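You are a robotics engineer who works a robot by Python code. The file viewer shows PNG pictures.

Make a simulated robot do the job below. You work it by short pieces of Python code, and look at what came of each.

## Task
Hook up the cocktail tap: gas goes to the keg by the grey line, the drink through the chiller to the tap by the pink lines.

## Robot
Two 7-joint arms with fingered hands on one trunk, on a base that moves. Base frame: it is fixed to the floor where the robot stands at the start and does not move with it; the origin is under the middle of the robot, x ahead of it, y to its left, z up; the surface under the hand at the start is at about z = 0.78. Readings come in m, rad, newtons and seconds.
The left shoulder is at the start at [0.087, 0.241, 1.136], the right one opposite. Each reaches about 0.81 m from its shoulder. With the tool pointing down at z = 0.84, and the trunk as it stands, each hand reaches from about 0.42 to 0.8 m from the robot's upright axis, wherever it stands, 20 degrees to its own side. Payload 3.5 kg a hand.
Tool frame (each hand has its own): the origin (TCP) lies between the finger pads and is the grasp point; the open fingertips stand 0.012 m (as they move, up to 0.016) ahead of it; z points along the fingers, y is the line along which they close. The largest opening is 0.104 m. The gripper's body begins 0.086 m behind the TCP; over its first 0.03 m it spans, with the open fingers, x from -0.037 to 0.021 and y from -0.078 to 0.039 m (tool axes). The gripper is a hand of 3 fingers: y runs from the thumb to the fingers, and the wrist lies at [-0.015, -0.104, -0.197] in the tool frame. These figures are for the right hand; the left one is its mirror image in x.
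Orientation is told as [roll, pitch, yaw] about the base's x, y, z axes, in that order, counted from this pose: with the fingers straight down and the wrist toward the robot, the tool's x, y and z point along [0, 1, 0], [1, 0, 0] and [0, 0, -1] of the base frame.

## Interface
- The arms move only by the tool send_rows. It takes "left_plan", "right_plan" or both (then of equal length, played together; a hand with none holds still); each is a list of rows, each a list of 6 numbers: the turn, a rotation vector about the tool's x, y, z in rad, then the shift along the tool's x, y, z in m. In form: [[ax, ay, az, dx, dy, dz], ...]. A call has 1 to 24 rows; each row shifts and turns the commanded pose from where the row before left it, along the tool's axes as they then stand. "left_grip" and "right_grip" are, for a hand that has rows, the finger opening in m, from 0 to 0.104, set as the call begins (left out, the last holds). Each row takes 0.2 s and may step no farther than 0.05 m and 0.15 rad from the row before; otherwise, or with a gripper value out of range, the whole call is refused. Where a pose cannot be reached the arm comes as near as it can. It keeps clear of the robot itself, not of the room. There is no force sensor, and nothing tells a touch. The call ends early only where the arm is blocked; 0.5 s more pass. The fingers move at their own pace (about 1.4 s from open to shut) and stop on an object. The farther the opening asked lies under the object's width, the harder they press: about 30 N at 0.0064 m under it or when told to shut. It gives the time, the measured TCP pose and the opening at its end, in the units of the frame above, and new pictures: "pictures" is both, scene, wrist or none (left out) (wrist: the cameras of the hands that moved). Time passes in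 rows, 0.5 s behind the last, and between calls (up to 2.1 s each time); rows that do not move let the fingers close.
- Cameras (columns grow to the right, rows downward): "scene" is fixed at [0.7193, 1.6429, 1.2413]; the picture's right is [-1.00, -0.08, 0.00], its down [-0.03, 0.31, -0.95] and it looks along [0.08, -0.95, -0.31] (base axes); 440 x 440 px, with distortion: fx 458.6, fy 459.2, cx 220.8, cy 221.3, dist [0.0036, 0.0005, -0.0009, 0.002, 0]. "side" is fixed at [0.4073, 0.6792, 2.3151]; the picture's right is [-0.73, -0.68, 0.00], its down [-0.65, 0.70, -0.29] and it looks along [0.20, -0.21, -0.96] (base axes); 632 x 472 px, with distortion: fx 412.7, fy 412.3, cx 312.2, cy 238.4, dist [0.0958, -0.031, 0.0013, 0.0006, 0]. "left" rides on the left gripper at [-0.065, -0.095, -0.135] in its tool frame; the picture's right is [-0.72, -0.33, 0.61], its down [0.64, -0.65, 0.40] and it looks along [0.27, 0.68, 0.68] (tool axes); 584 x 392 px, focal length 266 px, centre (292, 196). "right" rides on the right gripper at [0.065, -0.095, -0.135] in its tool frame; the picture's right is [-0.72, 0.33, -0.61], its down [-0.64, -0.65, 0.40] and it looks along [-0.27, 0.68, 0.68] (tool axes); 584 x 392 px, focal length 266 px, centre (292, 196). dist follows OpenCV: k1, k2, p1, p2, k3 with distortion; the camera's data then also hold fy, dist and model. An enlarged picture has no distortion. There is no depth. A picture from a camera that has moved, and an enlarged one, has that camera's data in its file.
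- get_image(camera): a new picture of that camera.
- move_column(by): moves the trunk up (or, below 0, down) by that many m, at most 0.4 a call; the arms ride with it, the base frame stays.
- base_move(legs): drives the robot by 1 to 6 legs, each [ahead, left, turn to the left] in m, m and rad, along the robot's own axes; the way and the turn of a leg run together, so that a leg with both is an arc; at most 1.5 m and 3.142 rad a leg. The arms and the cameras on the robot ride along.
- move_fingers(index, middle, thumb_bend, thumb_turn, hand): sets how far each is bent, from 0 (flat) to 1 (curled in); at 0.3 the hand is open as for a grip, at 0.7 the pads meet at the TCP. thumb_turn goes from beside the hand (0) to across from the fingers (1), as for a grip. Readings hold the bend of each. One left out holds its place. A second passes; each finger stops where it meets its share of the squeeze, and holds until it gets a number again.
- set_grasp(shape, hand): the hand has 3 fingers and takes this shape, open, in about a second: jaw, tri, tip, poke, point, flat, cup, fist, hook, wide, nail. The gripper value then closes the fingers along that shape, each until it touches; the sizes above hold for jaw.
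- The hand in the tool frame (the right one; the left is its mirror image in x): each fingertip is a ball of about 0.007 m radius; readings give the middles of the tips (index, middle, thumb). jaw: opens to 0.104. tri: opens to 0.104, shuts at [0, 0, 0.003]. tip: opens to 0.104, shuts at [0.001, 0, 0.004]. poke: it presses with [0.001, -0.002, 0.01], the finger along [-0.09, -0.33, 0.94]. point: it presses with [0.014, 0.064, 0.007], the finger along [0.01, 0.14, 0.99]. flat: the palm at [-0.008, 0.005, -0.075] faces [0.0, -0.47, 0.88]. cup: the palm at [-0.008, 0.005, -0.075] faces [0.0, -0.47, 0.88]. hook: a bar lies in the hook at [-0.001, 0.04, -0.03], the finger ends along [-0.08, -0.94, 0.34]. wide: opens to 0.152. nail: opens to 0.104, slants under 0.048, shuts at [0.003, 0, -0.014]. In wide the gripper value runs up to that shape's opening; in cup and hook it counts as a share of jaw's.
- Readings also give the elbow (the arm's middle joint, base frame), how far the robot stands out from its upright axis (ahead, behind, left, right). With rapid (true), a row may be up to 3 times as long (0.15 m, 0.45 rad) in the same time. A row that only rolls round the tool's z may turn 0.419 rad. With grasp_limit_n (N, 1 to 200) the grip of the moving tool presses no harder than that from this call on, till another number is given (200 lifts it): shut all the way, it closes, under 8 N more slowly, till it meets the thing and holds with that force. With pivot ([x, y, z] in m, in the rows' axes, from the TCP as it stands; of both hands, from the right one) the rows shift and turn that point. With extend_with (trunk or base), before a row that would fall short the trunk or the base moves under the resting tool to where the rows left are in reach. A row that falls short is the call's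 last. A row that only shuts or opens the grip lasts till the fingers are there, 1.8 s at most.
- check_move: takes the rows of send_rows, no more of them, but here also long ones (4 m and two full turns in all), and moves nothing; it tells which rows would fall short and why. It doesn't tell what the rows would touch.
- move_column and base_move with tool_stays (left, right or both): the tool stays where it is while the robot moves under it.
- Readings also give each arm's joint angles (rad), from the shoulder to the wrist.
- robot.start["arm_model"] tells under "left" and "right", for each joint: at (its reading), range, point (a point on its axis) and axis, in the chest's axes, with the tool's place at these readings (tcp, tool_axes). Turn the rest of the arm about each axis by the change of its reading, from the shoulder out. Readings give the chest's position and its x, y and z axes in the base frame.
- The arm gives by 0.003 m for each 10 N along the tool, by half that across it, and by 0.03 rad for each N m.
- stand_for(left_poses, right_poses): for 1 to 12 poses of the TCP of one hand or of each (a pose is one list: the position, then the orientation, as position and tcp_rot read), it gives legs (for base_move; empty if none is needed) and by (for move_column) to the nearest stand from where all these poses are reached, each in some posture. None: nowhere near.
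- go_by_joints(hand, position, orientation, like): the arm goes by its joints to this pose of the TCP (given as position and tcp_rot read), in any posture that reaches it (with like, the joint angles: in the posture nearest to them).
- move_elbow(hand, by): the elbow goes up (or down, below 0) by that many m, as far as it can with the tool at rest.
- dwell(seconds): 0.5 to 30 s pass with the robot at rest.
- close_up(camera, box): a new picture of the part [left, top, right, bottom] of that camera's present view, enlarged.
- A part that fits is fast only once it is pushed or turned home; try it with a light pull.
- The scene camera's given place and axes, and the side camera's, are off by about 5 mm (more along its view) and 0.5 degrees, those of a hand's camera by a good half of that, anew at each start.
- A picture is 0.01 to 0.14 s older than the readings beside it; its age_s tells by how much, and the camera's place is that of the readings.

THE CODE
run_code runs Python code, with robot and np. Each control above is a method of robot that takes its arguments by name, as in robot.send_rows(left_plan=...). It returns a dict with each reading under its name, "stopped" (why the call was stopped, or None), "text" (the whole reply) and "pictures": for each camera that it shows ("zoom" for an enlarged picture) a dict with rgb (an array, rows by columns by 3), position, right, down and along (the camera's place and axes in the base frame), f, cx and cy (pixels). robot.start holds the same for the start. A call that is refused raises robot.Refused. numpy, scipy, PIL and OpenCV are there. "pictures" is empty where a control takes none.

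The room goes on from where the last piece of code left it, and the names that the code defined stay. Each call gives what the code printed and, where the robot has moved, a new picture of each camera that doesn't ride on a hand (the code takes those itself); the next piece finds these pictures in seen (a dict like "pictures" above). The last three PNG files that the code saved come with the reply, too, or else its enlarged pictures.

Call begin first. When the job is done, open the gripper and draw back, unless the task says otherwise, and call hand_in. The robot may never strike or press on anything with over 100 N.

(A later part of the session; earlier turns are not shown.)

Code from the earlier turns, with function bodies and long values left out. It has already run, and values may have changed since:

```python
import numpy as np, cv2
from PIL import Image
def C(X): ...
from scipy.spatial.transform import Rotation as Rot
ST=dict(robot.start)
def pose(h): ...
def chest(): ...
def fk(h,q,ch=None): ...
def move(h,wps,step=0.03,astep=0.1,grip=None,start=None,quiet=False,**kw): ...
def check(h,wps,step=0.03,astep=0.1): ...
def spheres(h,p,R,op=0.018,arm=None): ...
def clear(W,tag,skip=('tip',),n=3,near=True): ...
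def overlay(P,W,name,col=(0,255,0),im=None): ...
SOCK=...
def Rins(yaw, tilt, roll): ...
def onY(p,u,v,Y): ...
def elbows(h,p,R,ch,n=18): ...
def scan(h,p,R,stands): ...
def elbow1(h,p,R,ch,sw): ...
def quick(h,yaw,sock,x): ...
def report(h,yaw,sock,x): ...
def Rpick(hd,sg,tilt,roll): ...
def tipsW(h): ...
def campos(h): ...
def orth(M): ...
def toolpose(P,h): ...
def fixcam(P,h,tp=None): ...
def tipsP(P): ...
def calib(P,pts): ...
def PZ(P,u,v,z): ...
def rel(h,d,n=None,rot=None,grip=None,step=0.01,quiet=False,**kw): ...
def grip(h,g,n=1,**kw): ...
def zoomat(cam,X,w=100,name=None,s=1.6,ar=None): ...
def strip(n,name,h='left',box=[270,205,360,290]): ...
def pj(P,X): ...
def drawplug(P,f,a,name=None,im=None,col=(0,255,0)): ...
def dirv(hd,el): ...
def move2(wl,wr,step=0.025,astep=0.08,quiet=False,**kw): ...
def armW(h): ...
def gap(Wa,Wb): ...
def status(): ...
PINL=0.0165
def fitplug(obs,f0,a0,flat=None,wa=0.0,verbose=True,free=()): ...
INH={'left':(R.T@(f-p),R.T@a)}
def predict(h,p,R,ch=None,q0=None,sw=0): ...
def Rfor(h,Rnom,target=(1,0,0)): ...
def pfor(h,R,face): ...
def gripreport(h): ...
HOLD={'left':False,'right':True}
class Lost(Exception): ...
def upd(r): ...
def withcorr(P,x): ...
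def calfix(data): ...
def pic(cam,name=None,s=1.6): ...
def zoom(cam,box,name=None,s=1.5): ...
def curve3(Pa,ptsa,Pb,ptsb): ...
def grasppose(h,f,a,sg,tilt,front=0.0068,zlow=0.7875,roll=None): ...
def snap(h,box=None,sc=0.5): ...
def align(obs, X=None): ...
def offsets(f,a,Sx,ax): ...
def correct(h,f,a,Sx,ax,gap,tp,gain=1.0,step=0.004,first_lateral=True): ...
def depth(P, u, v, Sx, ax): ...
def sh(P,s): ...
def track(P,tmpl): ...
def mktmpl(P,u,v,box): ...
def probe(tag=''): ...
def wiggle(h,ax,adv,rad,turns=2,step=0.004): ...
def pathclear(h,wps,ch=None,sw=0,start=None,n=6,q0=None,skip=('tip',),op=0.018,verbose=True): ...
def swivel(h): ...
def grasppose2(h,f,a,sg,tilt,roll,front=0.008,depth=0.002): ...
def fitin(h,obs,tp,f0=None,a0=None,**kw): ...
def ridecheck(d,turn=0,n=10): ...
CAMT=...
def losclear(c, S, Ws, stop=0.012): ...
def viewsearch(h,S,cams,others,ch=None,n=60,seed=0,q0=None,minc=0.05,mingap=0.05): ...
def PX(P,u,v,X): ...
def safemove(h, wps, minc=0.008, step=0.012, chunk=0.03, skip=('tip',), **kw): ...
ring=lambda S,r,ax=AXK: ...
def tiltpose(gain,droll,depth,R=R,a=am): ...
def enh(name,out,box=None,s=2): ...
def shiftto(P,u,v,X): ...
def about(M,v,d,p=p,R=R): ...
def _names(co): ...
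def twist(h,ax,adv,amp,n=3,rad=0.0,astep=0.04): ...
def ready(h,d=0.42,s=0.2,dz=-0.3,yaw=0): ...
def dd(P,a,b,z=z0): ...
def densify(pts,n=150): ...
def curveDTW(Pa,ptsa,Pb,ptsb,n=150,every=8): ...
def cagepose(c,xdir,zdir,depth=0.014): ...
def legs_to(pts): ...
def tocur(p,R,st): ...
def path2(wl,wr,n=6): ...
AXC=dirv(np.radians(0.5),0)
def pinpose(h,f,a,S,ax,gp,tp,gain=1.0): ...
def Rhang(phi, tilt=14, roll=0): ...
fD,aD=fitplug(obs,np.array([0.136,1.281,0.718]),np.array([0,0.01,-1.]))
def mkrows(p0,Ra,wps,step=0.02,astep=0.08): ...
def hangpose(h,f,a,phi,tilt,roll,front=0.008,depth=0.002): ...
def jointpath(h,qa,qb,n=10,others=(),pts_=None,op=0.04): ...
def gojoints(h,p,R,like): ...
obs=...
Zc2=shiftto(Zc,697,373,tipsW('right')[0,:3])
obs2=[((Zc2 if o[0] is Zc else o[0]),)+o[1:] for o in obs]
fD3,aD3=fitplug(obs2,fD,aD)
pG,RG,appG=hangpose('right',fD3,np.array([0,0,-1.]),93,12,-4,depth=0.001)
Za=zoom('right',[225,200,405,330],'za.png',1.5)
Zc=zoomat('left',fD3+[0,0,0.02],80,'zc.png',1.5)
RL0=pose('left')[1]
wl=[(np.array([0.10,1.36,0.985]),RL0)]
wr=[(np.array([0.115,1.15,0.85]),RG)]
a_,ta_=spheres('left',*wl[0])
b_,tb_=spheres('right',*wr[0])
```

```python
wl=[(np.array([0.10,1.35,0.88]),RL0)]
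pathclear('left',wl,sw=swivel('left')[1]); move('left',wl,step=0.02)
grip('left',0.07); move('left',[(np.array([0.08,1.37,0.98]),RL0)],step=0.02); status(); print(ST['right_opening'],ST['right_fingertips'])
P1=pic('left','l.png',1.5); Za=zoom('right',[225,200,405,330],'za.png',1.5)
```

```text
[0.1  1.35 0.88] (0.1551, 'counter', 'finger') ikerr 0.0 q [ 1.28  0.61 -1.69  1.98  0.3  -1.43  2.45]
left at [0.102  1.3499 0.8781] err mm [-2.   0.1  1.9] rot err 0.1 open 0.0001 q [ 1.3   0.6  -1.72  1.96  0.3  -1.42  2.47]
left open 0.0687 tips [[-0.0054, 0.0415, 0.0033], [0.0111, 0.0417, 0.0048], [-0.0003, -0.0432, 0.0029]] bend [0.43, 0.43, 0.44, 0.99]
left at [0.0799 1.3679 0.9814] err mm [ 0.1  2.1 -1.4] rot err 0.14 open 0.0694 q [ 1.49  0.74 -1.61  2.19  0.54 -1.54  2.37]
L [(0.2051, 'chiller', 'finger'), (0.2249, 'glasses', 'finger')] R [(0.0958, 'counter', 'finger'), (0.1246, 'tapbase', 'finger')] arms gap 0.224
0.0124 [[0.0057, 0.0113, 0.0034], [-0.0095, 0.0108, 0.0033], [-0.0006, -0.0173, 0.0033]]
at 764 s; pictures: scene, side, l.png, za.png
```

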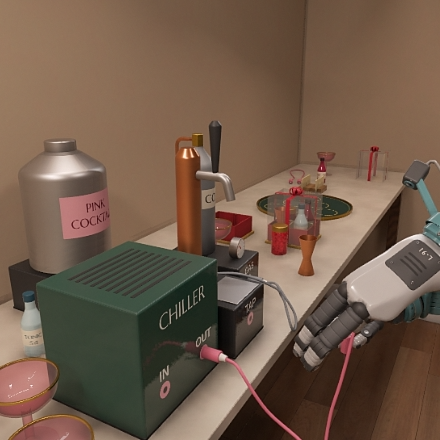

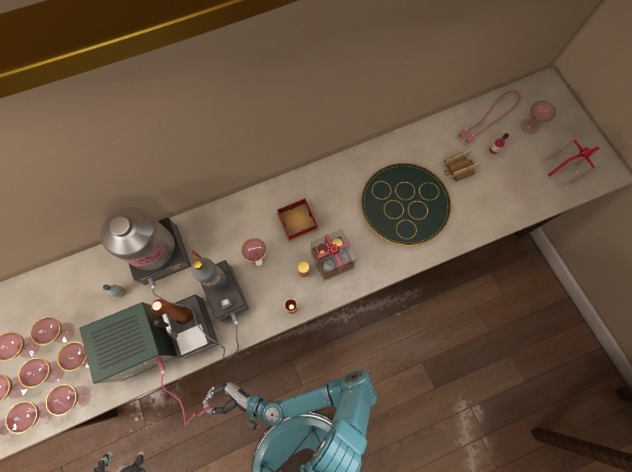

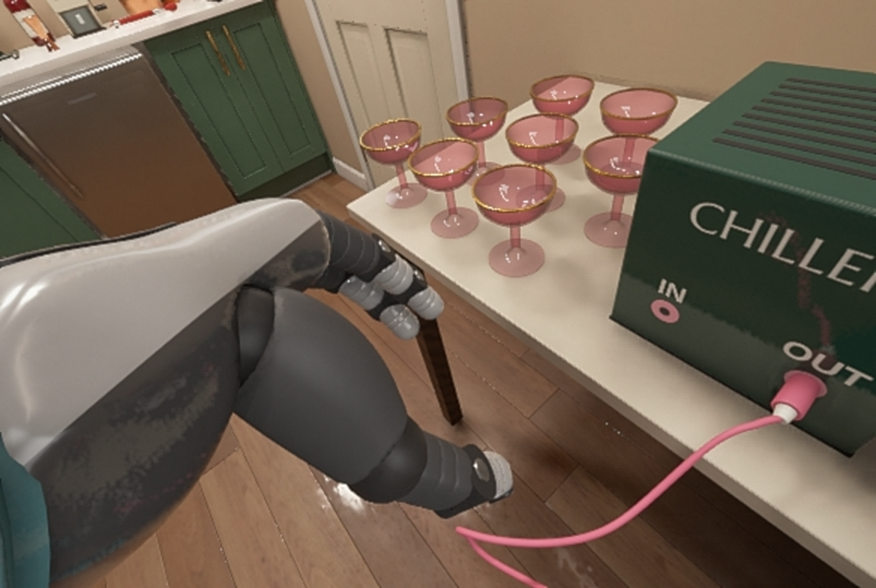

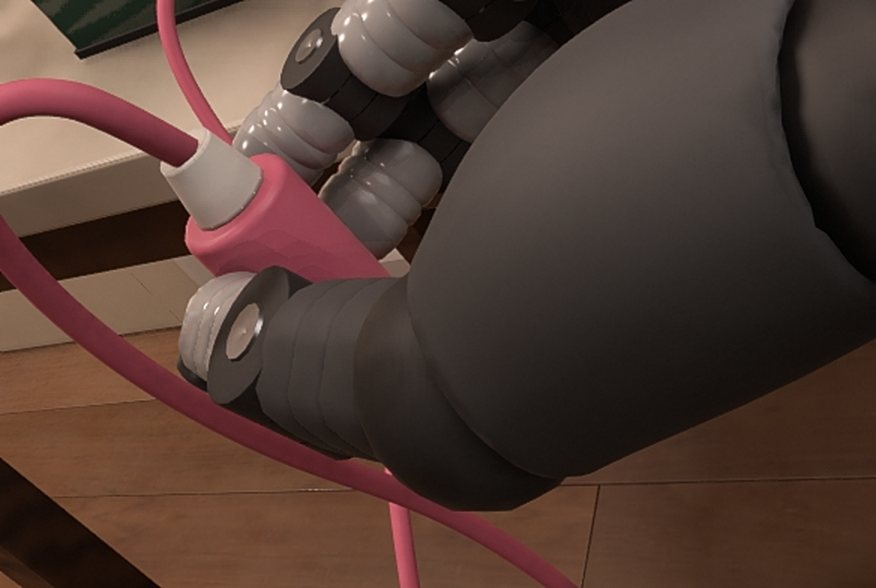

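```python
STAP=np.array([0.2892,1.1296,0.83]); print(SOCK if 'SOCK' in globals() else None, AXC)
RT=Rins(90,10,0); pT=np.array([0.16,1.135,0.90])
qb,err,W,tag=predict('right',pT,RT,None,[0.14,0.705,-0.342,2.3,0.415,-1.522,0.401],-35); print(qb.round(2),err)
jointpath('right',ST['right_joint angles'],qb,n=8,others=(armW('left')[0],),op=0.018)
for roll in (-4,5,15):
  for sw in (-40,-15):
    q,err,W,tag=predict('right',np.array([0.27,1.133,0.838]),Rins(90,8,roll),None,qb,sw); print(roll,sw,q.round(2),round(err,4),clear(W,tag,n=2))
q,err,WT,tag=predict('right',np.array([0.27,1.133,0.838]),Rins(90,8,0),None,qb,-30)
res=viewsearch('left',STAP+[-0.015,0,0],[(0.245,1.33,1.08),(0.23,1.35,1.05),(0.22,1.33,1.0),(0.2,1.36,1.08)],[WT,predict('right',pT,RT,None,qb,-30)[2]],n=50,minc=0.04,mingap=0.04)
for o in res[:6]: print(round(o[0],2),o[1],o[2],o[4].round(2),o[5],round(o[6],3),np.round(o[7],2))
```

```text
{'KG': [0.599, 1.2142, 0.83], 'DR': [0.6, 1.1172, 0.83], 'IN': [0.305, 1.366, 0.83], 'OUT': [0.306, 1.262, 0.83], 'TAP': [0.287, 1.131, 0.83], 'GAS': [0.36, 0.983, 0.83]} [1.     0.0087 0.    ]
[ 0.77  0.65 -0.84  2.03  0.84 -1.24 -0.1 ] 1.7393998980467368e-06
0.0 [0.116 1.15  0.851] [(0.0963, 'counter', 'finger')] [np.float64(0.224)] plugdir [ 0.    0.03 -1.  ]
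0.12 [0.093 1.185 0.891] [(0.1337, 'tapbase', 'finger')] [np.float64(0.165)] plugdir [ 0.17  0.07 -0.98]
0.25 [0.067 1.206 0.915] [(0.1561, 'tapbase', 'finger')] [np.float64(0.13)] plugdir [ 0.34  0.1  -0.94]
0.38 [0.045 1.214 0.922] [(0.1772, 'counter', 'wrist')] [np.float64(0.113)] plugdir [ 0.5   0.12 -0.86]
0.5 [0.036 1.213 0.917] [(0.1722, 'tapbase', 'wrist')] [np.float64(0.114)] plugdir [ 0.65  0.13 -0.75]
0.62 [0.044 1.203 0.905] [(0.1706, 'tapbase', 'wrist')] [np.float64(0.119)] plugdir [ 0.78  0.12 -0.61]
0.75 [0.07  1.187 0.893] [(0.1596, 'handle', 'wrist')] [np.float64(0.132)] plugdir [ 0.89  0.1  -0.45]
0.88 [0.111 1.164 0.89 ] [(0.1472, 'handle', 'wrist')] [np.float64(0.149)] plugdir [ 0.96  0.06 -0.26]
1.0 [0.16  1.135 0.9  ] [(0.1094, 'tapbase', 'tip')] [np.float64(0.172)] plugdir [ 1.   -0.   -0.07]
-4 -40 [ 0.75  0.55 -0.69  1.49  1.07 -1.02 -0.63] 0.0 [(-0.003, 'tapbase', 'finger'), (0.0434, 'chiller', 'finger')]
-4 -15 [ 1.03  0.72 -1.19  1.49  1.28 -0.74 -0.48] 0.0 [(-0.003, 'tapbase', 'finger'), (0.0434, 'chiller', 'finger')]
5 -40 [ 0.84  0.5  -0.75  1.44  0.97 -1.17 -0.55] 0.0 [(-0.003, 'tapbase', 'finger'), (0.0334, 'handle', 'flange')]
5 -15 [ 1.12  0.65 -1.24  1.44  1.21 -0.91 -0.39] 0.0 [(-0.003, 'tapbase', 'finger'), (0.0334, 'handle', 'flange')]
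15 -40 [ 0.94  0.42 -0.82  1.35  0.89 -1.32 -0.51] 0.0 [(-0.003, 'tapbase', 'finger'), (0.0193, 'handle', 'wrist')]
15 -15 [ 1.19  0.55 -1.29  1.35  1.16 -1.08 -0.35] 0.0 [(-0.003, 'tapbase', 'finger'), (0.0168, 'handle', 'wrist')]
1.41 [0.2  1.36 1.08] [0.1461 1.2822 0.9299] [ 1.34  0.33 -1.25  1.28  1.45 -1.54  2.38] (0.1397, 'chiller', 'cam') 0.084 [0.71 0.39]
1.46 [0.2  1.36 1.08] [0.2159 1.2768 0.9241] [ 1.25  0.37 -1.27  1.28  1.35 -1.02  2.12] (0.0728, 'chiller', 'tip') 0.088 [0.29 0.36]
1.49 [0.2  1.36 1.08] [0.2169 1.2838 0.9207] [ 1.25  0.37 -1.26  1.26  1.34 -1.01  2.03] (0.0707, 'chiller', 'finger') 0.093 [0.32 0.39]
1.49 [0.2  1.36 1.08] [0.1705 1.2725 0.9285] [ 1.29  0.36 -1.25  1.26  1.5  -1.3   2.09] (0.1213, 'chiller', 'tip') 0.074 [0.52 0.22]
1.54 [0.2  1.36 1.08] [0.1961 1.2871 0.9183] [ 1.27  0.37 -1.25  1.23  1.42 -1.14  1.89] (0.0907, 'chiller', 'finger') 0.09 [0.45 0.32]
1.6 [0.23 1.35 1.05] [0.1836 1.2663 0.9006] [ 1.32  0.2  -1.29  1.05  1.45 -1.42  2.27] (0.0978, 'chiller', 'cam') 0.071 [0.56 0.41]
at 764 s; pictures: none, as the robot has not moved
```

```python
VT=res[2]; VT1=res[0]
r=gojoints('right',pT,RT,qb); status(); print(swivel('right'),chest()[0],ST['right_fingertips'])
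pathclear('left',[(VT[2]+[-0.05,0.04,0.03],VT[3])],sw=swivel('left')[1]); check('left',[(VT[2]+[-0.05,0.04,0.03],VT[3])])
Za=zoom('right',[225,200,405,330],'za.png',1.5); P1=pic('right','r.png',1.5)
```

```text
Traceback (most recent call last):
  File "code207", line 2, in <module>
    r=gojoints('right',pT,RT,qb); status(); print(swivel('right'),chest()[0],ST['right_fingertips'])
  File "code199", line 5, in gojoints
    r=upd(robot.go_by_joints(hand=h,position=[float(x) for x in B(p)],orientation=o,like=[float(x) for x in like]))
          ~~~~~~~~~~~~~~~~~~^^^^^^^^^^^^^^^^^^^^^^^^^^^^^^^^^^^^^^^^^^^^^^^^^^^^^^^^^^^^^^^^^^^^^^^^^^^^^^^^^^^^^^
Refused: it found no way there; nothing moved
at 766 s; pictures: scene, side
```

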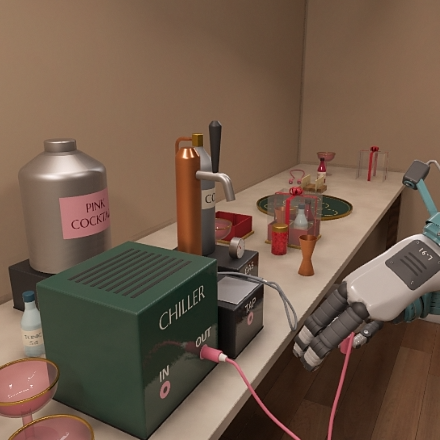

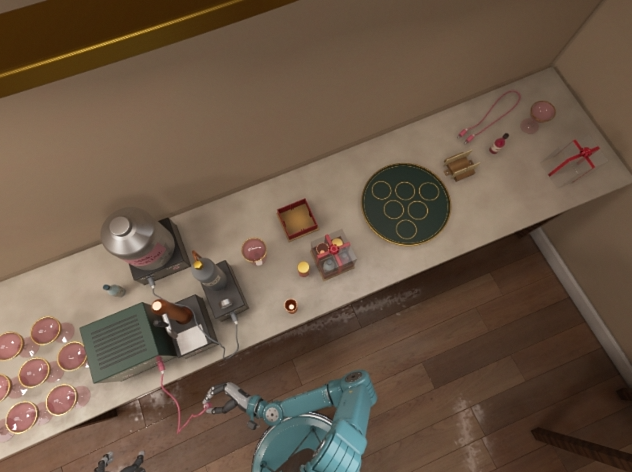

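```python
qa=np.array(ST['right_joint angles']); wpsJ=[]
for t in np.linspace(0,1,13)[1:]:
    q=qa+(qb-qa)*t; p_,R_,_,_=fk('right',q); wpsJ.append((p_,R_))
check('right',wpsJ); check('right',[(pT,RT)])
pathclear('right',[(pT,RT)],sw=-40,n=20)
pathclear('right',wpsJ,sw=-40,n=3)
```

```text
every row is in reach
right fingertips at the last pose, as now bent (base frame): [[0.612, 0.98, 0.895], [0.626, 0.973, 0.898], [0.605, 0.952, 0.897]]
right hand would fall short: row 3 (row 3: joint 3, 5 at its end (1 is at the shoulder); short by 0.013 m and 0.401 rad; another posture of the arm reaches the last pose; with extend_with the robot looks for a place from which the rows are in reach)
right fingertips at the last pose, as now bent (base frame): [[0.612, 0.98, 0.895], [0.626, 0.973, 0.898], [0.605, 0.952, 0.897]]
[0.16  1.135 0.9  ] (0.0964, 'counter', 'finger') ikerr 0.5748 q [ 0.52  0.69 -0.56  2.51  2.86  1.52 -3.  ]
[0.101 1.175 0.879] (0.1048, 'counter', 'finger') ikerr 0.0 q [ 0.19  0.65 -0.94  1.91  1.86  0.42 -0.02]
[0.084 1.194 0.901] (0.1322, 'tapbase', 'finger') ikerr 0.0 q [ 0.23  0.64 -0.91  1.92  1.76  0.26 -0.04]
[0.067 1.206 0.915] (0.1447, 'tapbase', 'finger') ikerr 0.0 q [ 0.27  0.64 -0.89  1.93  1.68  0.1  -0.06]
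[0.051 1.213 0.922] (0.1614, 'tapbase', 'finger') ikerr 0.0001 q [ 0.32  0.63 -0.87  1.94  1.56 -0.06 -0.04]
[0.041 1.215 0.922] (0.1764, 'counter', 'wrist') ikerr 0.0 q [ 0.36  0.63 -0.85  1.95  1.48 -0.22 -0.07]
[0.036 1.213 0.917] (0.1723, 'tapbase', 'wrist') ikerr 0.0 q [ 0.41  0.62 -0.84  1.96  1.39 -0.38 -0.08]
[0.04  1.207 0.909] (0.17, 'tapbase', 'wrist') ikerr 0.0 q [ 0.46  0.62 -0.82  1.97  1.29 -0.54 -0.1 ]
[0.051 1.198 0.9  ] (0.1702, 'tapbase', 'wrist') ikerr 0.0 q [ 0.51  0.61 -0.81  1.98  1.2  -0.69 -0.11]
[0.07  1.187 0.893] (0.1599, 'handle', 'wrist') ikerr 0.0 q [ 0.56  0.61 -0.79  1.99  1.1  -0.84 -0.12]
[0.096 1.172 0.89 ] (0.1513, 'handle', 'wrist') ikerr 0.0 q [ 0.61  0.61 -0.78  2.    1.01 -1.   -0.13]
[0.126 1.155 0.892] (0.1419, 'handle', 'flange') ikerr 0.0 q [ 0.66  0.6  -0.77  2.02  0.91 -1.15 -0.14]
[0.16  1.135 0.9  ] (0.1102, 'tapbase', 'finger') ikerr 0.0 q [ 0.71  0.6  -0.76  2.03  0.81 -1.29 -0.16]
at 766 s; pictures: scene, side
```

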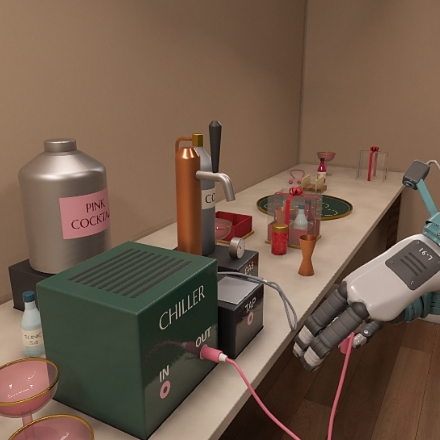

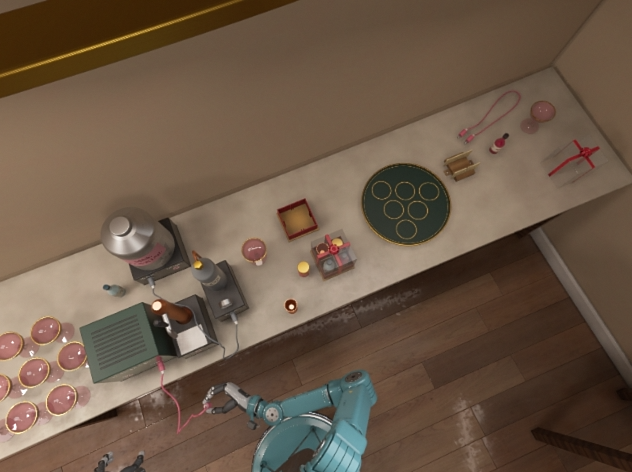

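```python
move('right',wpsJ[:6],step=0.02,astep=0.07); status()
if ST['right_joint angles'][5]<0 and abs(ST['right_joint angles'][4]-1.4)<0.9:
    move('right',wpsJ[6:],step=0.02,astep=0.07); status()
print(swivel('right'),chest()[0],ST['right_fingertips'])
Za=zoom('right',[225,200,405,330],'za.png',1.5); P1=pic('right','r.png',1.5)
```

```text
right at [0.036  1.212  0.9188] err mm [ 0.5  0.8 -1.9] rot err 0.48 open 0.0121 q [ 0.59  0.73 -1.08  1.96  1.41 -0.19  0.01]
L [(0.2027, 'chiller', 'finger'), (0.2224, 'glasses', 'finger')] R [(0.173, 'tapbase', 'wrist'), (0.1865, 'counter', 'wrist')] arms gap 0.114
right at [0.1597 1.1343 0.8976] err mm [0.3 0.7 2.4] rot err 0.28 open 0.012 q [ 1.03  0.78 -1.19  2.02  0.9  -1.04  0.07]
L [(0.2028, 'chiller', 'finger'), (0.2224, 'glasses', 'finger')] R [(0.11, 'tapbase', 'finger'), (0.1295, 'counter', 'finger')] arms gap 0.172
(np.float64(0.004239801941531807), -18) [-0.2615  1.0192  1.2165] [[0.0057, 0.0113, 0.0034], [-0.0095, 0.0108, 0.0033], [0.0, -0.0172, 0.0031]]
at 775 s; pictures: scene, side, za.png, r.png
```

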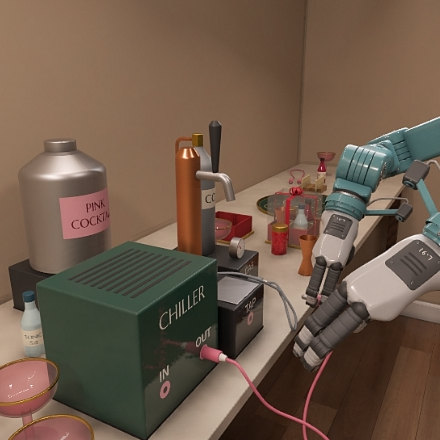

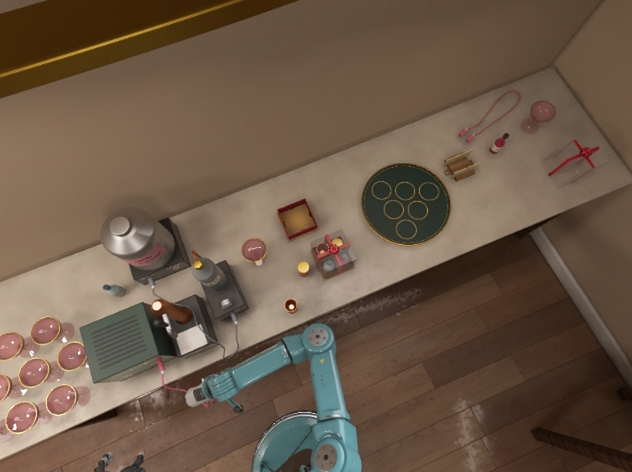

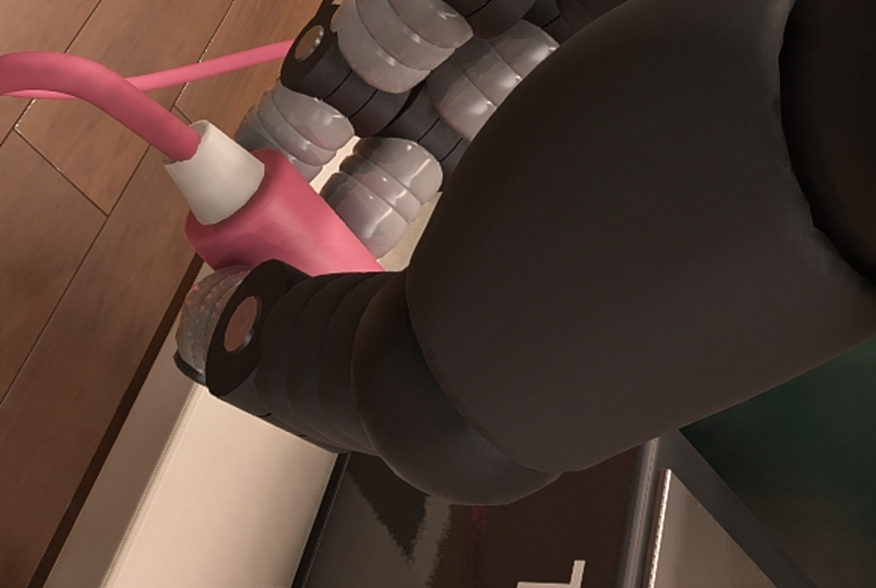

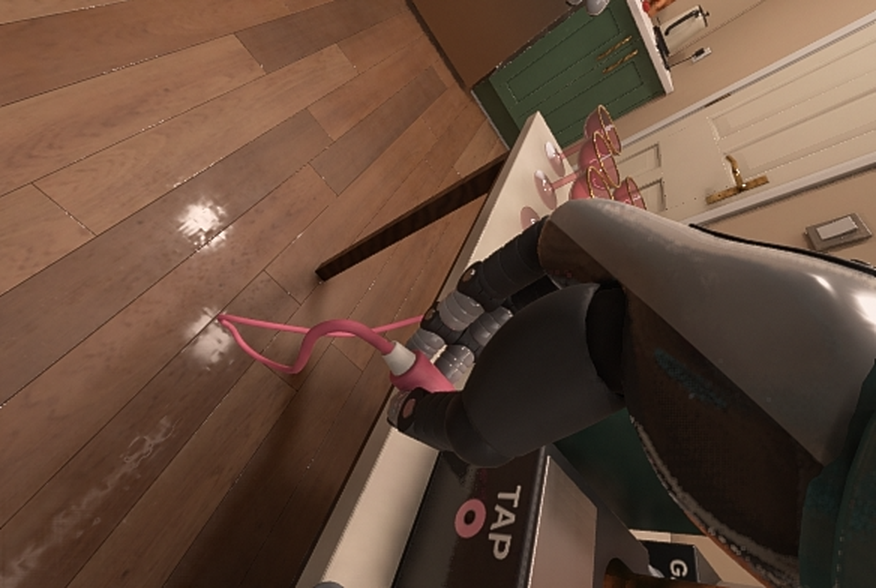

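```python
wl=[(VT[2]+[-0.05,0.03,0.03],VT[3]),(VT[2]+[-0.012,0.005,0.005],VT[3])]; wr=[(np.array([0.19,1.134,0.87]),RT),(np.array([0.225,1.133,0.84]),RT)]
path2(wl,wr,n=3); check('left',wl); check('right',wr)
move2(wl,wr,step=0.02,grasp_limit_n=10,left_grip=0.02); status()
Za=zoom('right',[225,200,405,330],'za.png',1.5); Zc=zoomat('left',np.array([0.255,1.131,0.835]),130,'zc.png',1.5); Zs=zoomat('scene',np.array([0.255,1.131,0.835]),74,'zs.png',1.5)
```

```text
0.33 sep 0.238 gap 0.152 err 0.0 0.0 [(0.1744, 'chiller', 'finger')] [(0.0985, 'tapbase', 'finger')]
0.67 sep 0.218 gap 0.133 err 0.0 0.0 [(0.1474, 'chiller', 'finger')] [(0.0876, 'tapbase', 'finger')]
1.0 sep 0.198 gap 0.119 err 0.0 0.0 [(0.1207, 'chiller', 'finger')] [(0.0773, 'tapbase', 'finger')]
0.33 sep 0.192 gap 0.111 err 0.0 0.0 [(0.108, 'chiller', 'finger')] [(0.0656, 'tapbase', 'finger')]
0.67 sep 0.185 gap 0.103 err 0.0 0.0 [(0.0954, 'chiller', 'finger')] [(0.0539, 'tapbase', 'finger')]
1.0 sep 0.179 gap 0.096 err 0.0 0.0 [(0.0827, 'chiller', 'finger')] [(0.0423, 'tapbase', 'finger')]
every row is in reach
left fingertips at the last pose, as now bent (base frame): [[0.738, 1.106, 0.892], [0.722, 1.108, 0.886], [0.7, 1.073, 0.961]]
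every row is in reach
right fingertips at the last pose, as now bent (base frame): [[0.672, 0.953, 0.837], [0.686, 0.947, 0.839], [0.666, 0.926, 0.839]]
t 778.3 base [-0.3018  0.9992 29.6285] chest [-0.2622  1.02    1.2152] travel [-0.311, 0.443]
left [0.2023 1.2902 0.925 ] rpy [-41.4  56.2  71. ] open 0.0193 elbow [-0.1858  1.4577  1.1053] q [ 1.28  0.43 -1.32  1.34  1.38 -0.99  2.07]
right [0.2236 1.135  0.8424] rpy [-10.2   0.   90.2] open 0.0139 elbow [0.1341 0.7612 1.0699] q [ 1.    0.73 -1.21  1.7   1.02 -0.85 -0.21]
L [(0.0855, 'chiller', 'finger'), (0.1173, 'counter', 'finger')] R [(0.0439, 'tapbase', 'finger'), (0.0573, 'counter', 'finger')] arms gap 0.095
at 779 s; pictures: scene, side, za.png, zc.png, zs.png
```

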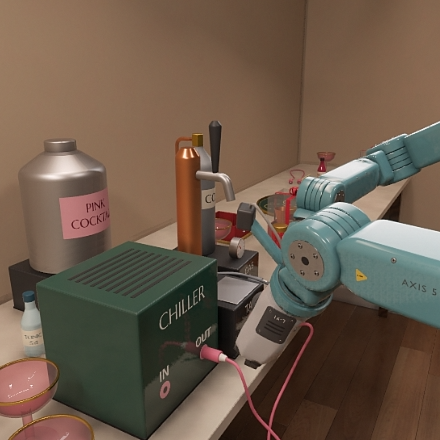

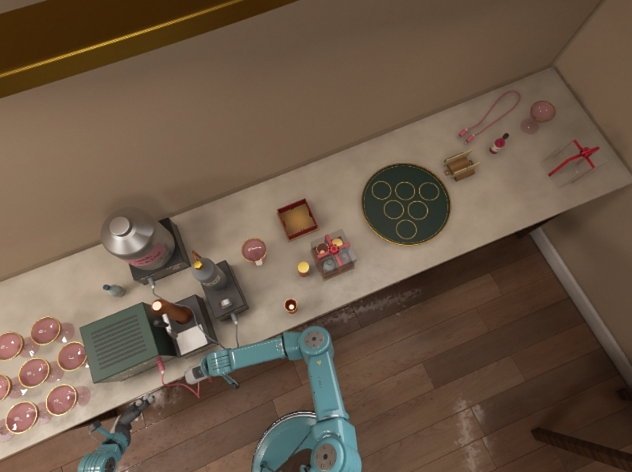

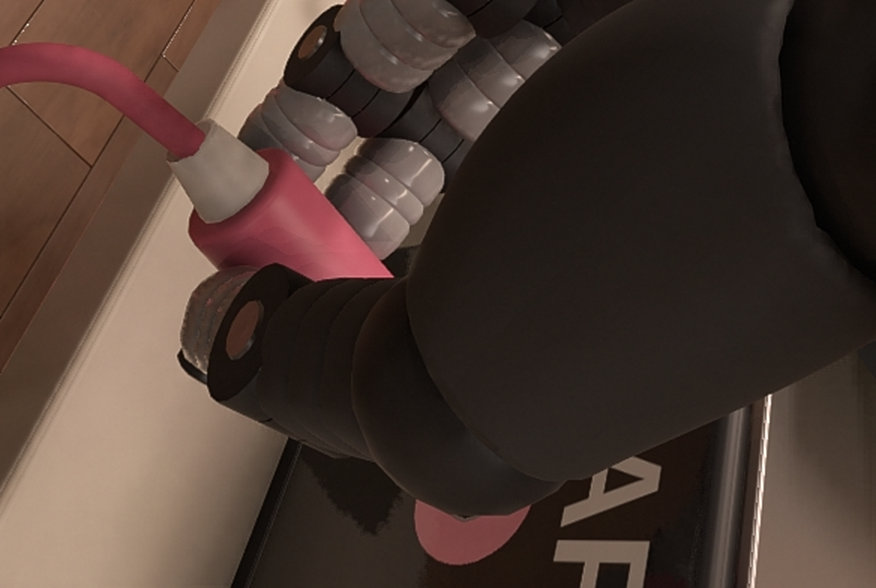

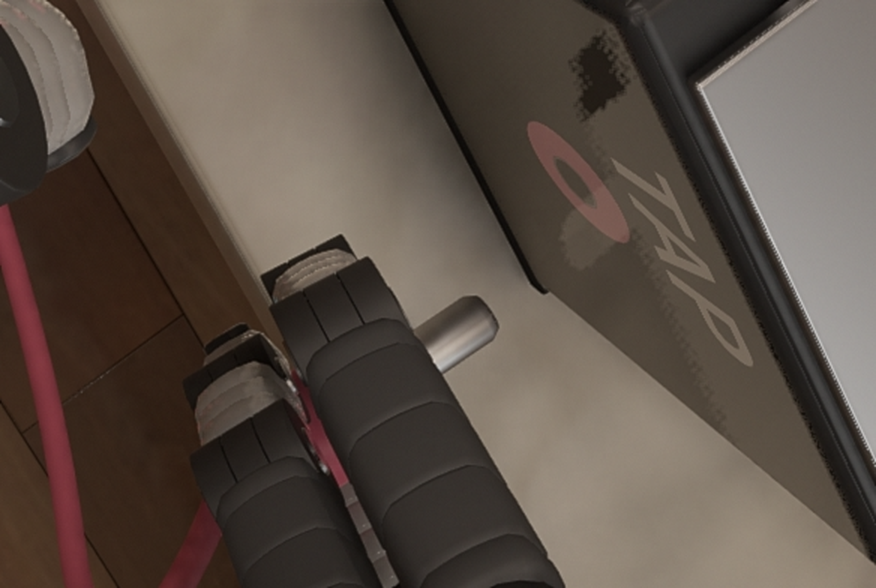

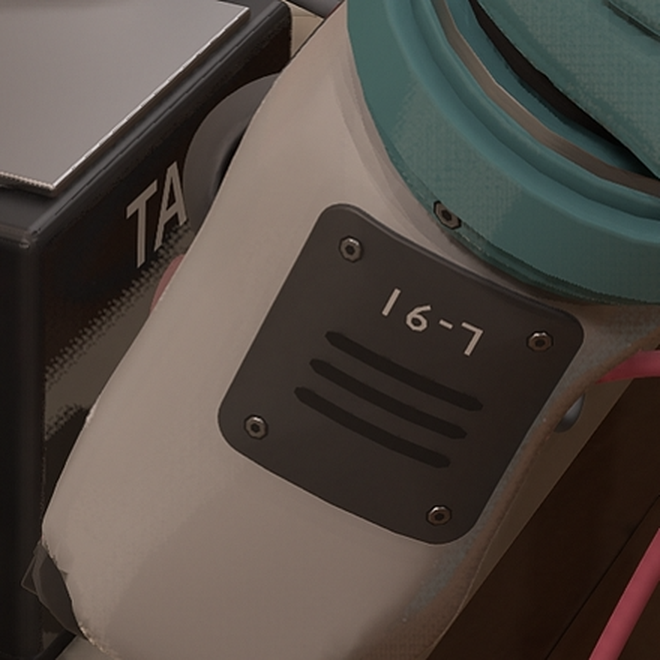

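```python
def drawsock(P,S,ax,im=None,name=None,rs=(0.005,0.013)):
    s=P.get('_s',1)
    if im is None: im=np.array(Image.fromarray(P['rgb']).resize((int(P['rgb'].shape[1]*s),int(P['rgb'].shape[0]*s)),Image.LANCZOS))
    e1=np.cross([0,0,1],ax); e1/=np.linalg.norm(e1); e2=np.cross(ax,e1)
    for r_ in rs:
        cv2.polylines(im,[np.array([pj(P,S+r_*(np.cos(x)*e1+np.sin(x)*e2))*16 for x in np.linspace(0,2*np.pi,60)]).astype(np.int32)],False,(0,255,255),1,cv2.LINE_AA,4)
    if name: Image.fromarray(im).save(name)
    return im
tp=Za['tp'] if not isinstance(Za['tp'],dict) else Za['tp']['right']
Zc2=shiftto(Zc,578,182,STAP); print('left shift',C(Zc2['position']-Zc['position'])*1000)
obs=[(Za,-0.040,186,141),(Za,'b',300,168),(Za,'b',345,221),(Za,'b',388,271),(Za,'b',196,245),(Za,'b',215,265),(Za,'rc',190,222),(Za,'rc',272,149),
(Zc2,'p',418,328),(Zc2,'p',462,298),(Zc2,'p',445,372),(Zc2,'p',492,340),(Zc2,PINL-0.001,486,312)]
pR,RR_=pose('right')
f,a=fitin('right',obs,(pR,RR_),f0=pR+[0.018,-0.003,-0.005],a0=np.array([1,0,0.]))
offsets(f,a,STAP,AXC)
drawsock(Za,STAP,AXC,drawplug(Za,f,a),'za2.png'); overlay(Zc2,tipsW('right'),'zc2.png',im=drawsock(Zc2,STAP,AXC,drawplug(Zc2,f,a)))
```

```text
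left shift [ 0.9597  0.9372 -0.4997]
face [0.2442 1.1302 0.8398] axis [ 0.996  -0.0762  0.0467] heading -4.4 elev 2.7 rms mm 0.18 shift []
in hand (array([-0.0199, -0.0048,  0.0062]), array([-0.9882, -0.0805,  0.1304]))
right along [-26.9383 -10.2289 -20.7329] above axis [-0.7212  0.0639  1.9102] radial [13.9865 15.0258 12.9346]
gap mm 28.5 lateral mm [ 0.  -0.4 10.6] angle deg [-0.   2.7  4.9]
at 779 s; pictures: za2.png, zc2.png
```

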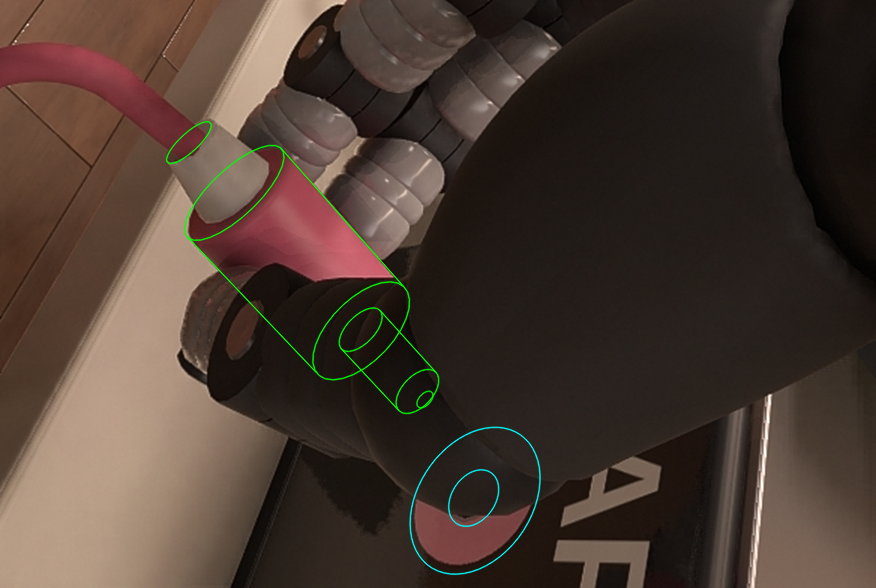

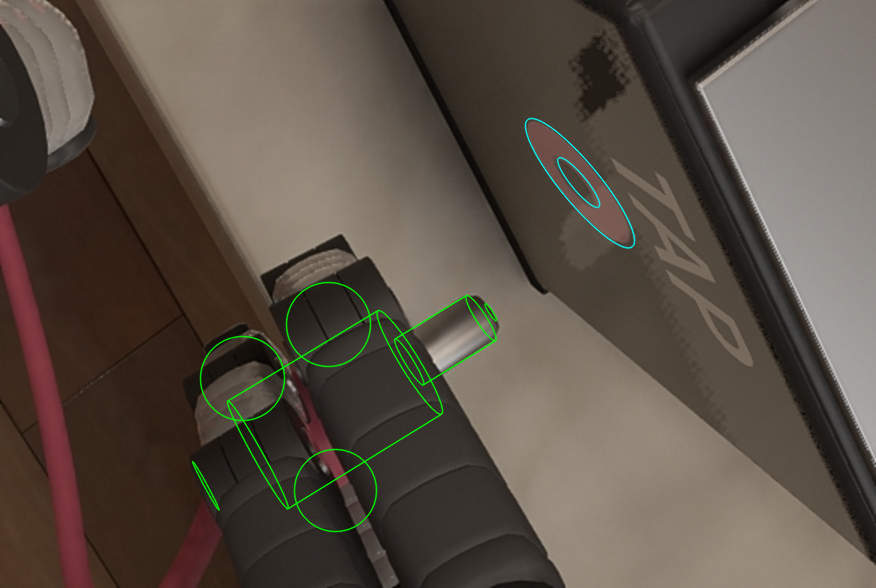

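```python
pn,Rn=pinpose('right',f,a,STAP,AXC,0.006,(pR,RR_),gain=0.75); print(pn)
pl_,Rl_=pose('left'); Rl2=Rot.from_euler('z',-12,degrees=True).as_matrix()@Rl_; cam_=pl_+Rl_@CAMT['left'][0]; print(cam_)
pl2=np.array([0.262,1.36,1.08])-Rl2@CAMT['left'][0]; print(pl2)
path2([(pl2,Rl2)],[(pn,Rn)],n=2)
move2([(pl2,Rl2)],[(pn,Rn)],step=0.008); status()
Za=zoom('right',[225,200,405,330],'za.png',1.5); Zc=zoomat('left',np.array([0.27,1.131,0.833]),100,'zc.png',1.5)
pR,RR_=pose('right'); f=pR+RR_@INH['right'][0]; a=RR_@INH['right'][1]; offsets(f,a,STAP,AXC)
drawsock(Za,STAP,AXC,drawplug(Za,f,a),'za2.png',rs=(0.005,0.012))
```

```text
[0.2459 1.1331 0.8331]
[0.1859 1.3668 1.0842]
[0.2621 1.2817 0.9208]
0.5 sep 0.174 gap 0.092 err 0.0 0.0 [(0.0535, 'chiller', 'finger')] [(0.0335, 'tapbase', 'finger')]
1.0 sep 0.173 gap 0.089 err 0.0 0.0 [(0.0216, 'chiller', 'finger')] [(0.023, 'tapbase', 'finger')]
t 780.8 base [-0.3018  0.9991 29.6285] chest [-0.2619  1.0198  1.2151] travel [-0.311, 0.443]
left [0.2617 1.2815 0.9229] rpy [-41.3  56.1  58.9] open 0.0193 elbow [-0.108   1.3717  1.1255] q [ 1.36  0.04 -1.21  0.57  1.6  -1.12  1.41]
right [0.2465 1.1338 0.8326] rpy [-8.3  0.2 93.6] open 0.0139 elbow [0.1372 0.7722 1.0683] q [ 1.03  0.7  -1.2   1.54  1.22 -0.82 -0.46]
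L [(0.022, 'chiller', 'finger'), (0.0728, 'glasses', 'finger')] R [(0.0223, 'tapbase', 'finger'), (0.0443, 'counter', 'finger')] arms gap 0.088
gap mm 5.4 lateral mm [-0.   0.4 -0.4] angle deg [-0.   0.8  1.5]
at 781 s; pictures: scene, side, za.png, zc.png, za2.png
```

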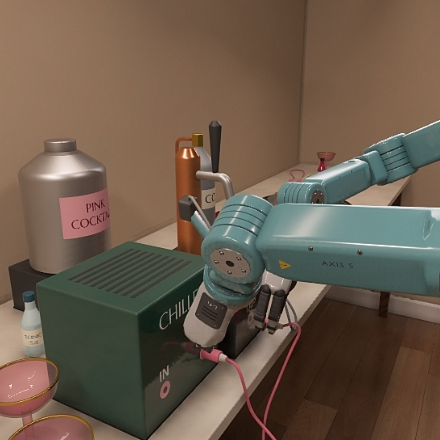

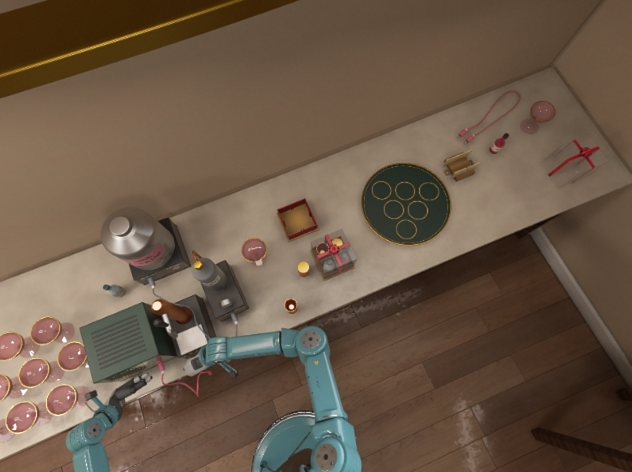

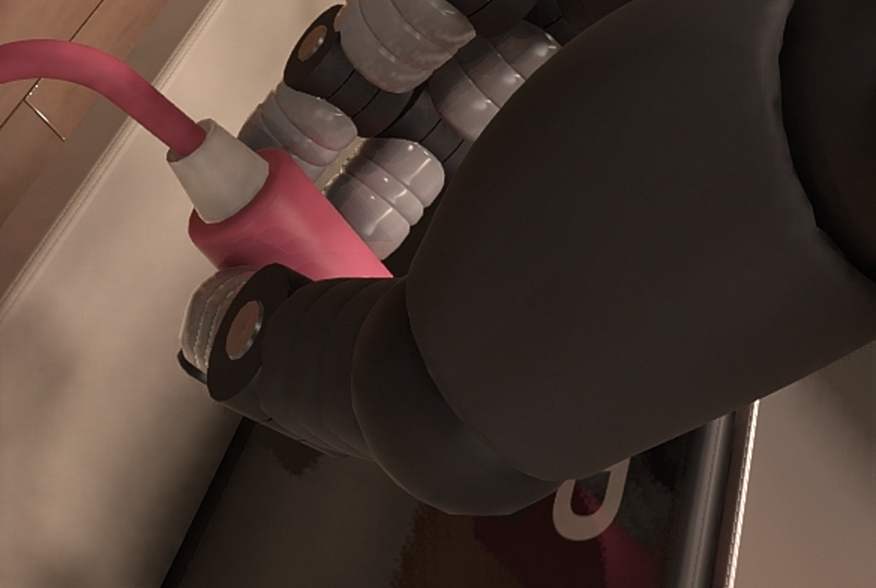

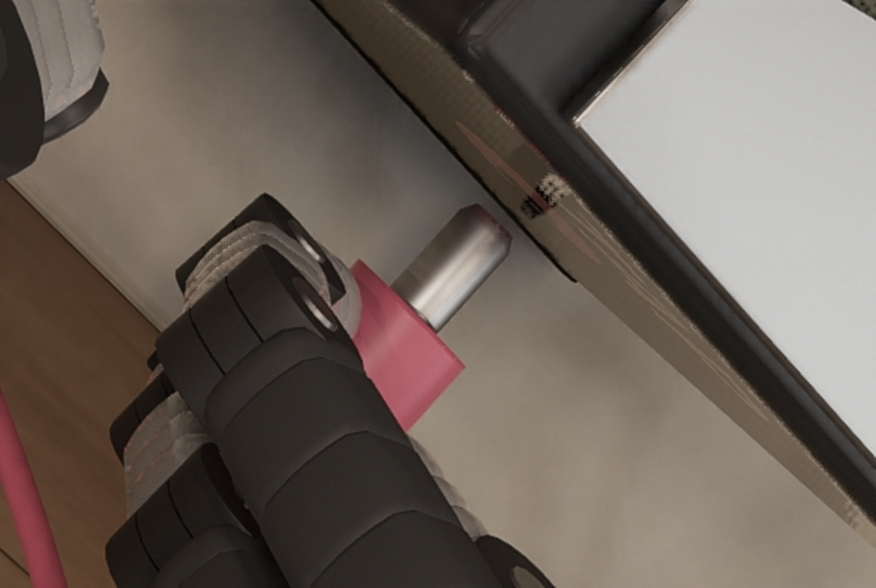

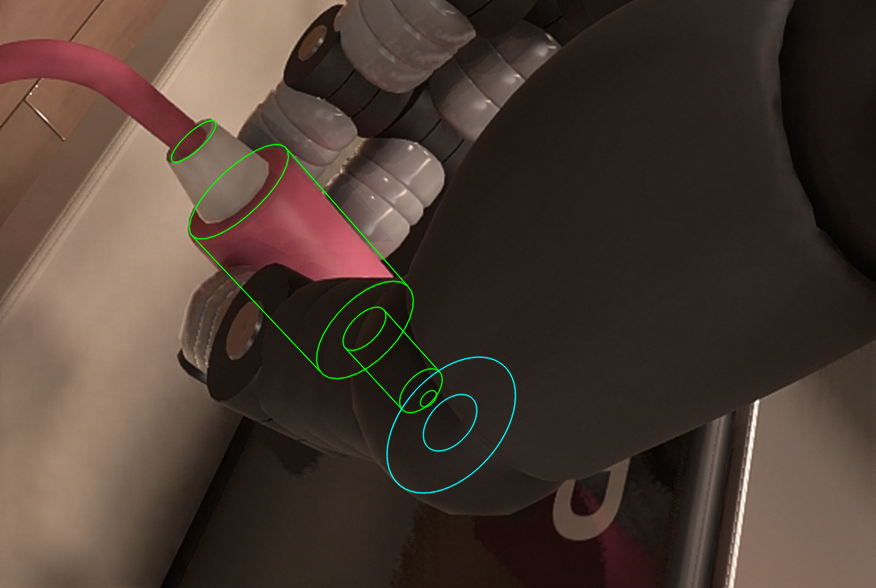

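```python
Zc2=shiftto(Zc,528.5,192.5,STAP); print('left shift',C(Zc2['position']-Zc['position'])*1000)
obs=[(Za,-0.040,187,140),(Za,'b',300,168),(Za,'b',345,221),(Za,'b',388,271),(Za,'b',196,245),(Za,'b',215,265),(Za,'rc',190,222),(Za,'rc',272,149),
(Zc2,'p',393,286),(Zc2,'p',458,212),(Zc2,'p',437,332),(Zc2,'p',508,253),(Zc2,'b',463,370),(Zc2,'b',410,429),(Zc2,'b',352,267),(Zc2,'fc',359,260),(Zc2,'fc',465,366),(Zc2,'fc',380,277),(Zc2,'fc',450,348)]
f,a=fitin('right',obs,(pR,RR_)); offsets(f,a,STAP,AXC)
drawsock(Zc2,STAP,AXC,drawplug(Zc2,f,a),'zc2.png',rs=(0.005,0.012));
```

```text
left shift [ 2.0379  0.4279 -0.2095]
face [0.2672 1.1293 0.8291] axis [ 0.9998 -0.0142 -0.0165] heading -0.8 elev -0.9 rms mm 0.35 shift []
in hand (array([-0.0197, -0.0057,  0.0064]), array([-0.9841, -0.0764,  0.1606]))
right along [-26.7687 -10.0872 -20.7479] above axis [-1.3051 -0.0096  1.4981] radial [15.0712 16.0084 11.8658]
gap mm 5.5 lateral mm [ 0.  -0.5 -1.2] angle deg [ 0.  -0.9  1.3]
at 781 s; pictures: zc2.png
```

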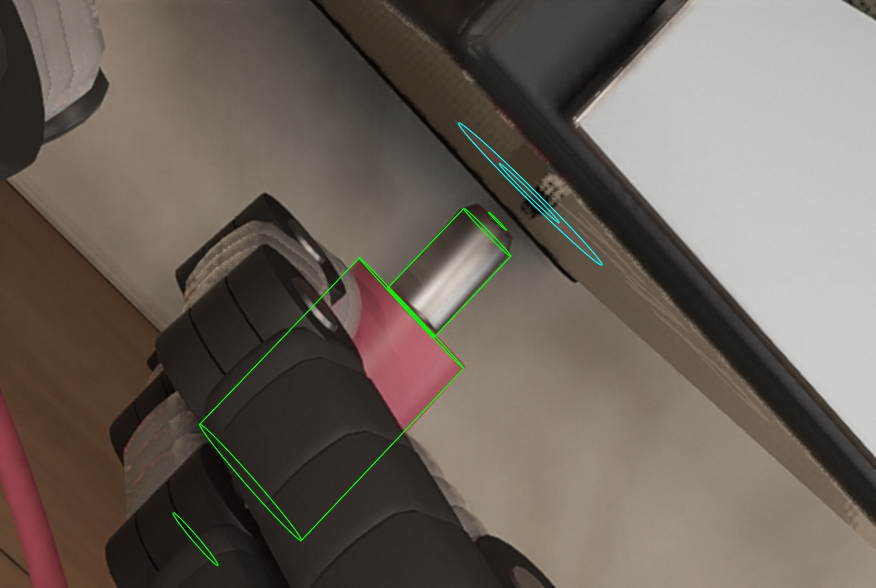

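```python
pR,RR_=pose('right')
move('right',[(pR+[0.003,0.0002,0.001],RR_),(pR+[0.0115,0.0003,0.001],RR_)],step=0.002)
print(ST['right_fingertips'])
Za=zoom('right',[225,200,405,330],'za.png',1.5); Zc=zoomat('left',np.array([0.27,1.131,0.833]),100,'zc.png',1.5)
```

```text
right at [0.258  1.1333 0.8327] err mm [-0.   0.8  0.9] rot err 0.31 open 0.0148 q [ 1.04  0.69 -1.19  1.48  1.27 -0.83 -0.52]
[[0.0057, 0.0113, 0.0034], [-0.011, 0.011, 0.0048], [0.0014, -0.0159, 0.0016]]
at 783 s; pictures: scene, side, za.png, zc.png
```

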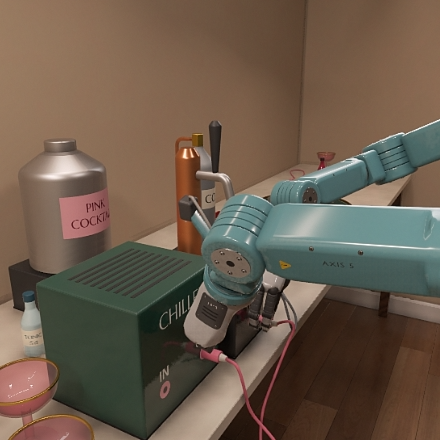

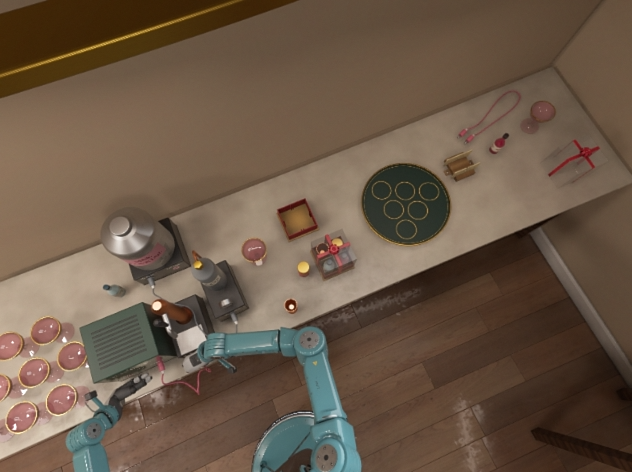

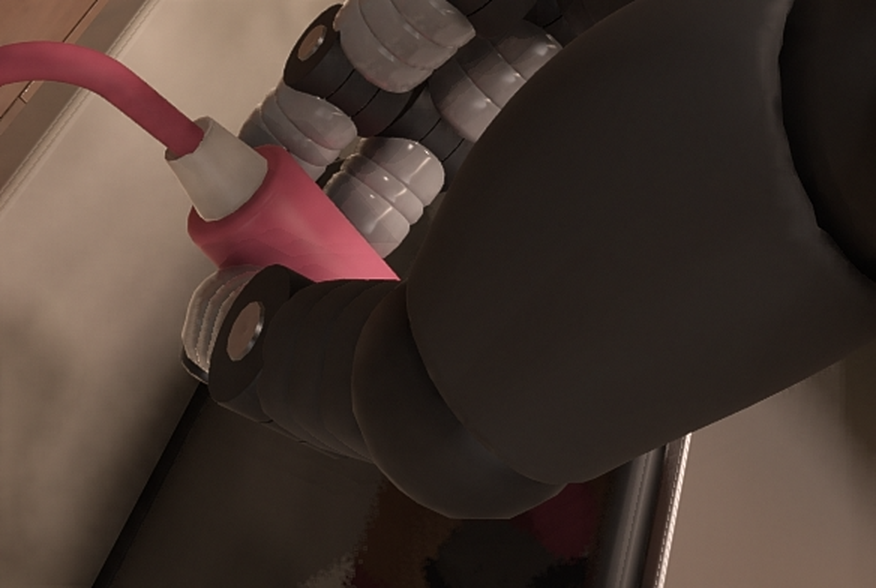

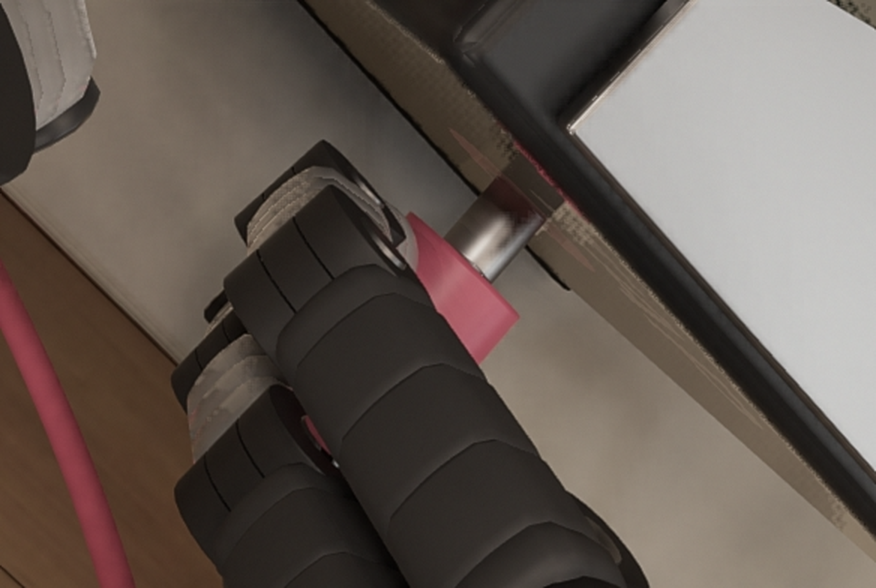

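```python
twist('right',AXC,0.0045,2.5,n=2); status()
Za=zoom('right',[225,200,405,330],'za.png',1.5); Zc=zoomat('left',np.array([0.27,1.131,0.833]),100,'zc.png',1.5)
```

```text
twist 0.0045 2.5 moved [ 3.7 -1.7  1.6] at [0.2617 1.1316 0.8343] 0.0147 [[0.0057, 0.0113, 0.0034], [-0.011, 0.011, 0.0048], [0.0007, -0.0166, 0.0025]]
L [(0.0224, 'chiller', 'finger'), (0.0728, 'glasses', 'finger')] R [(0.0071, 'tapbase', 'finger'), (0.0462, 'counter', 'finger')] arms gap 0.091
at 786 s; pictures: scene, side, za.png, zc.png
```

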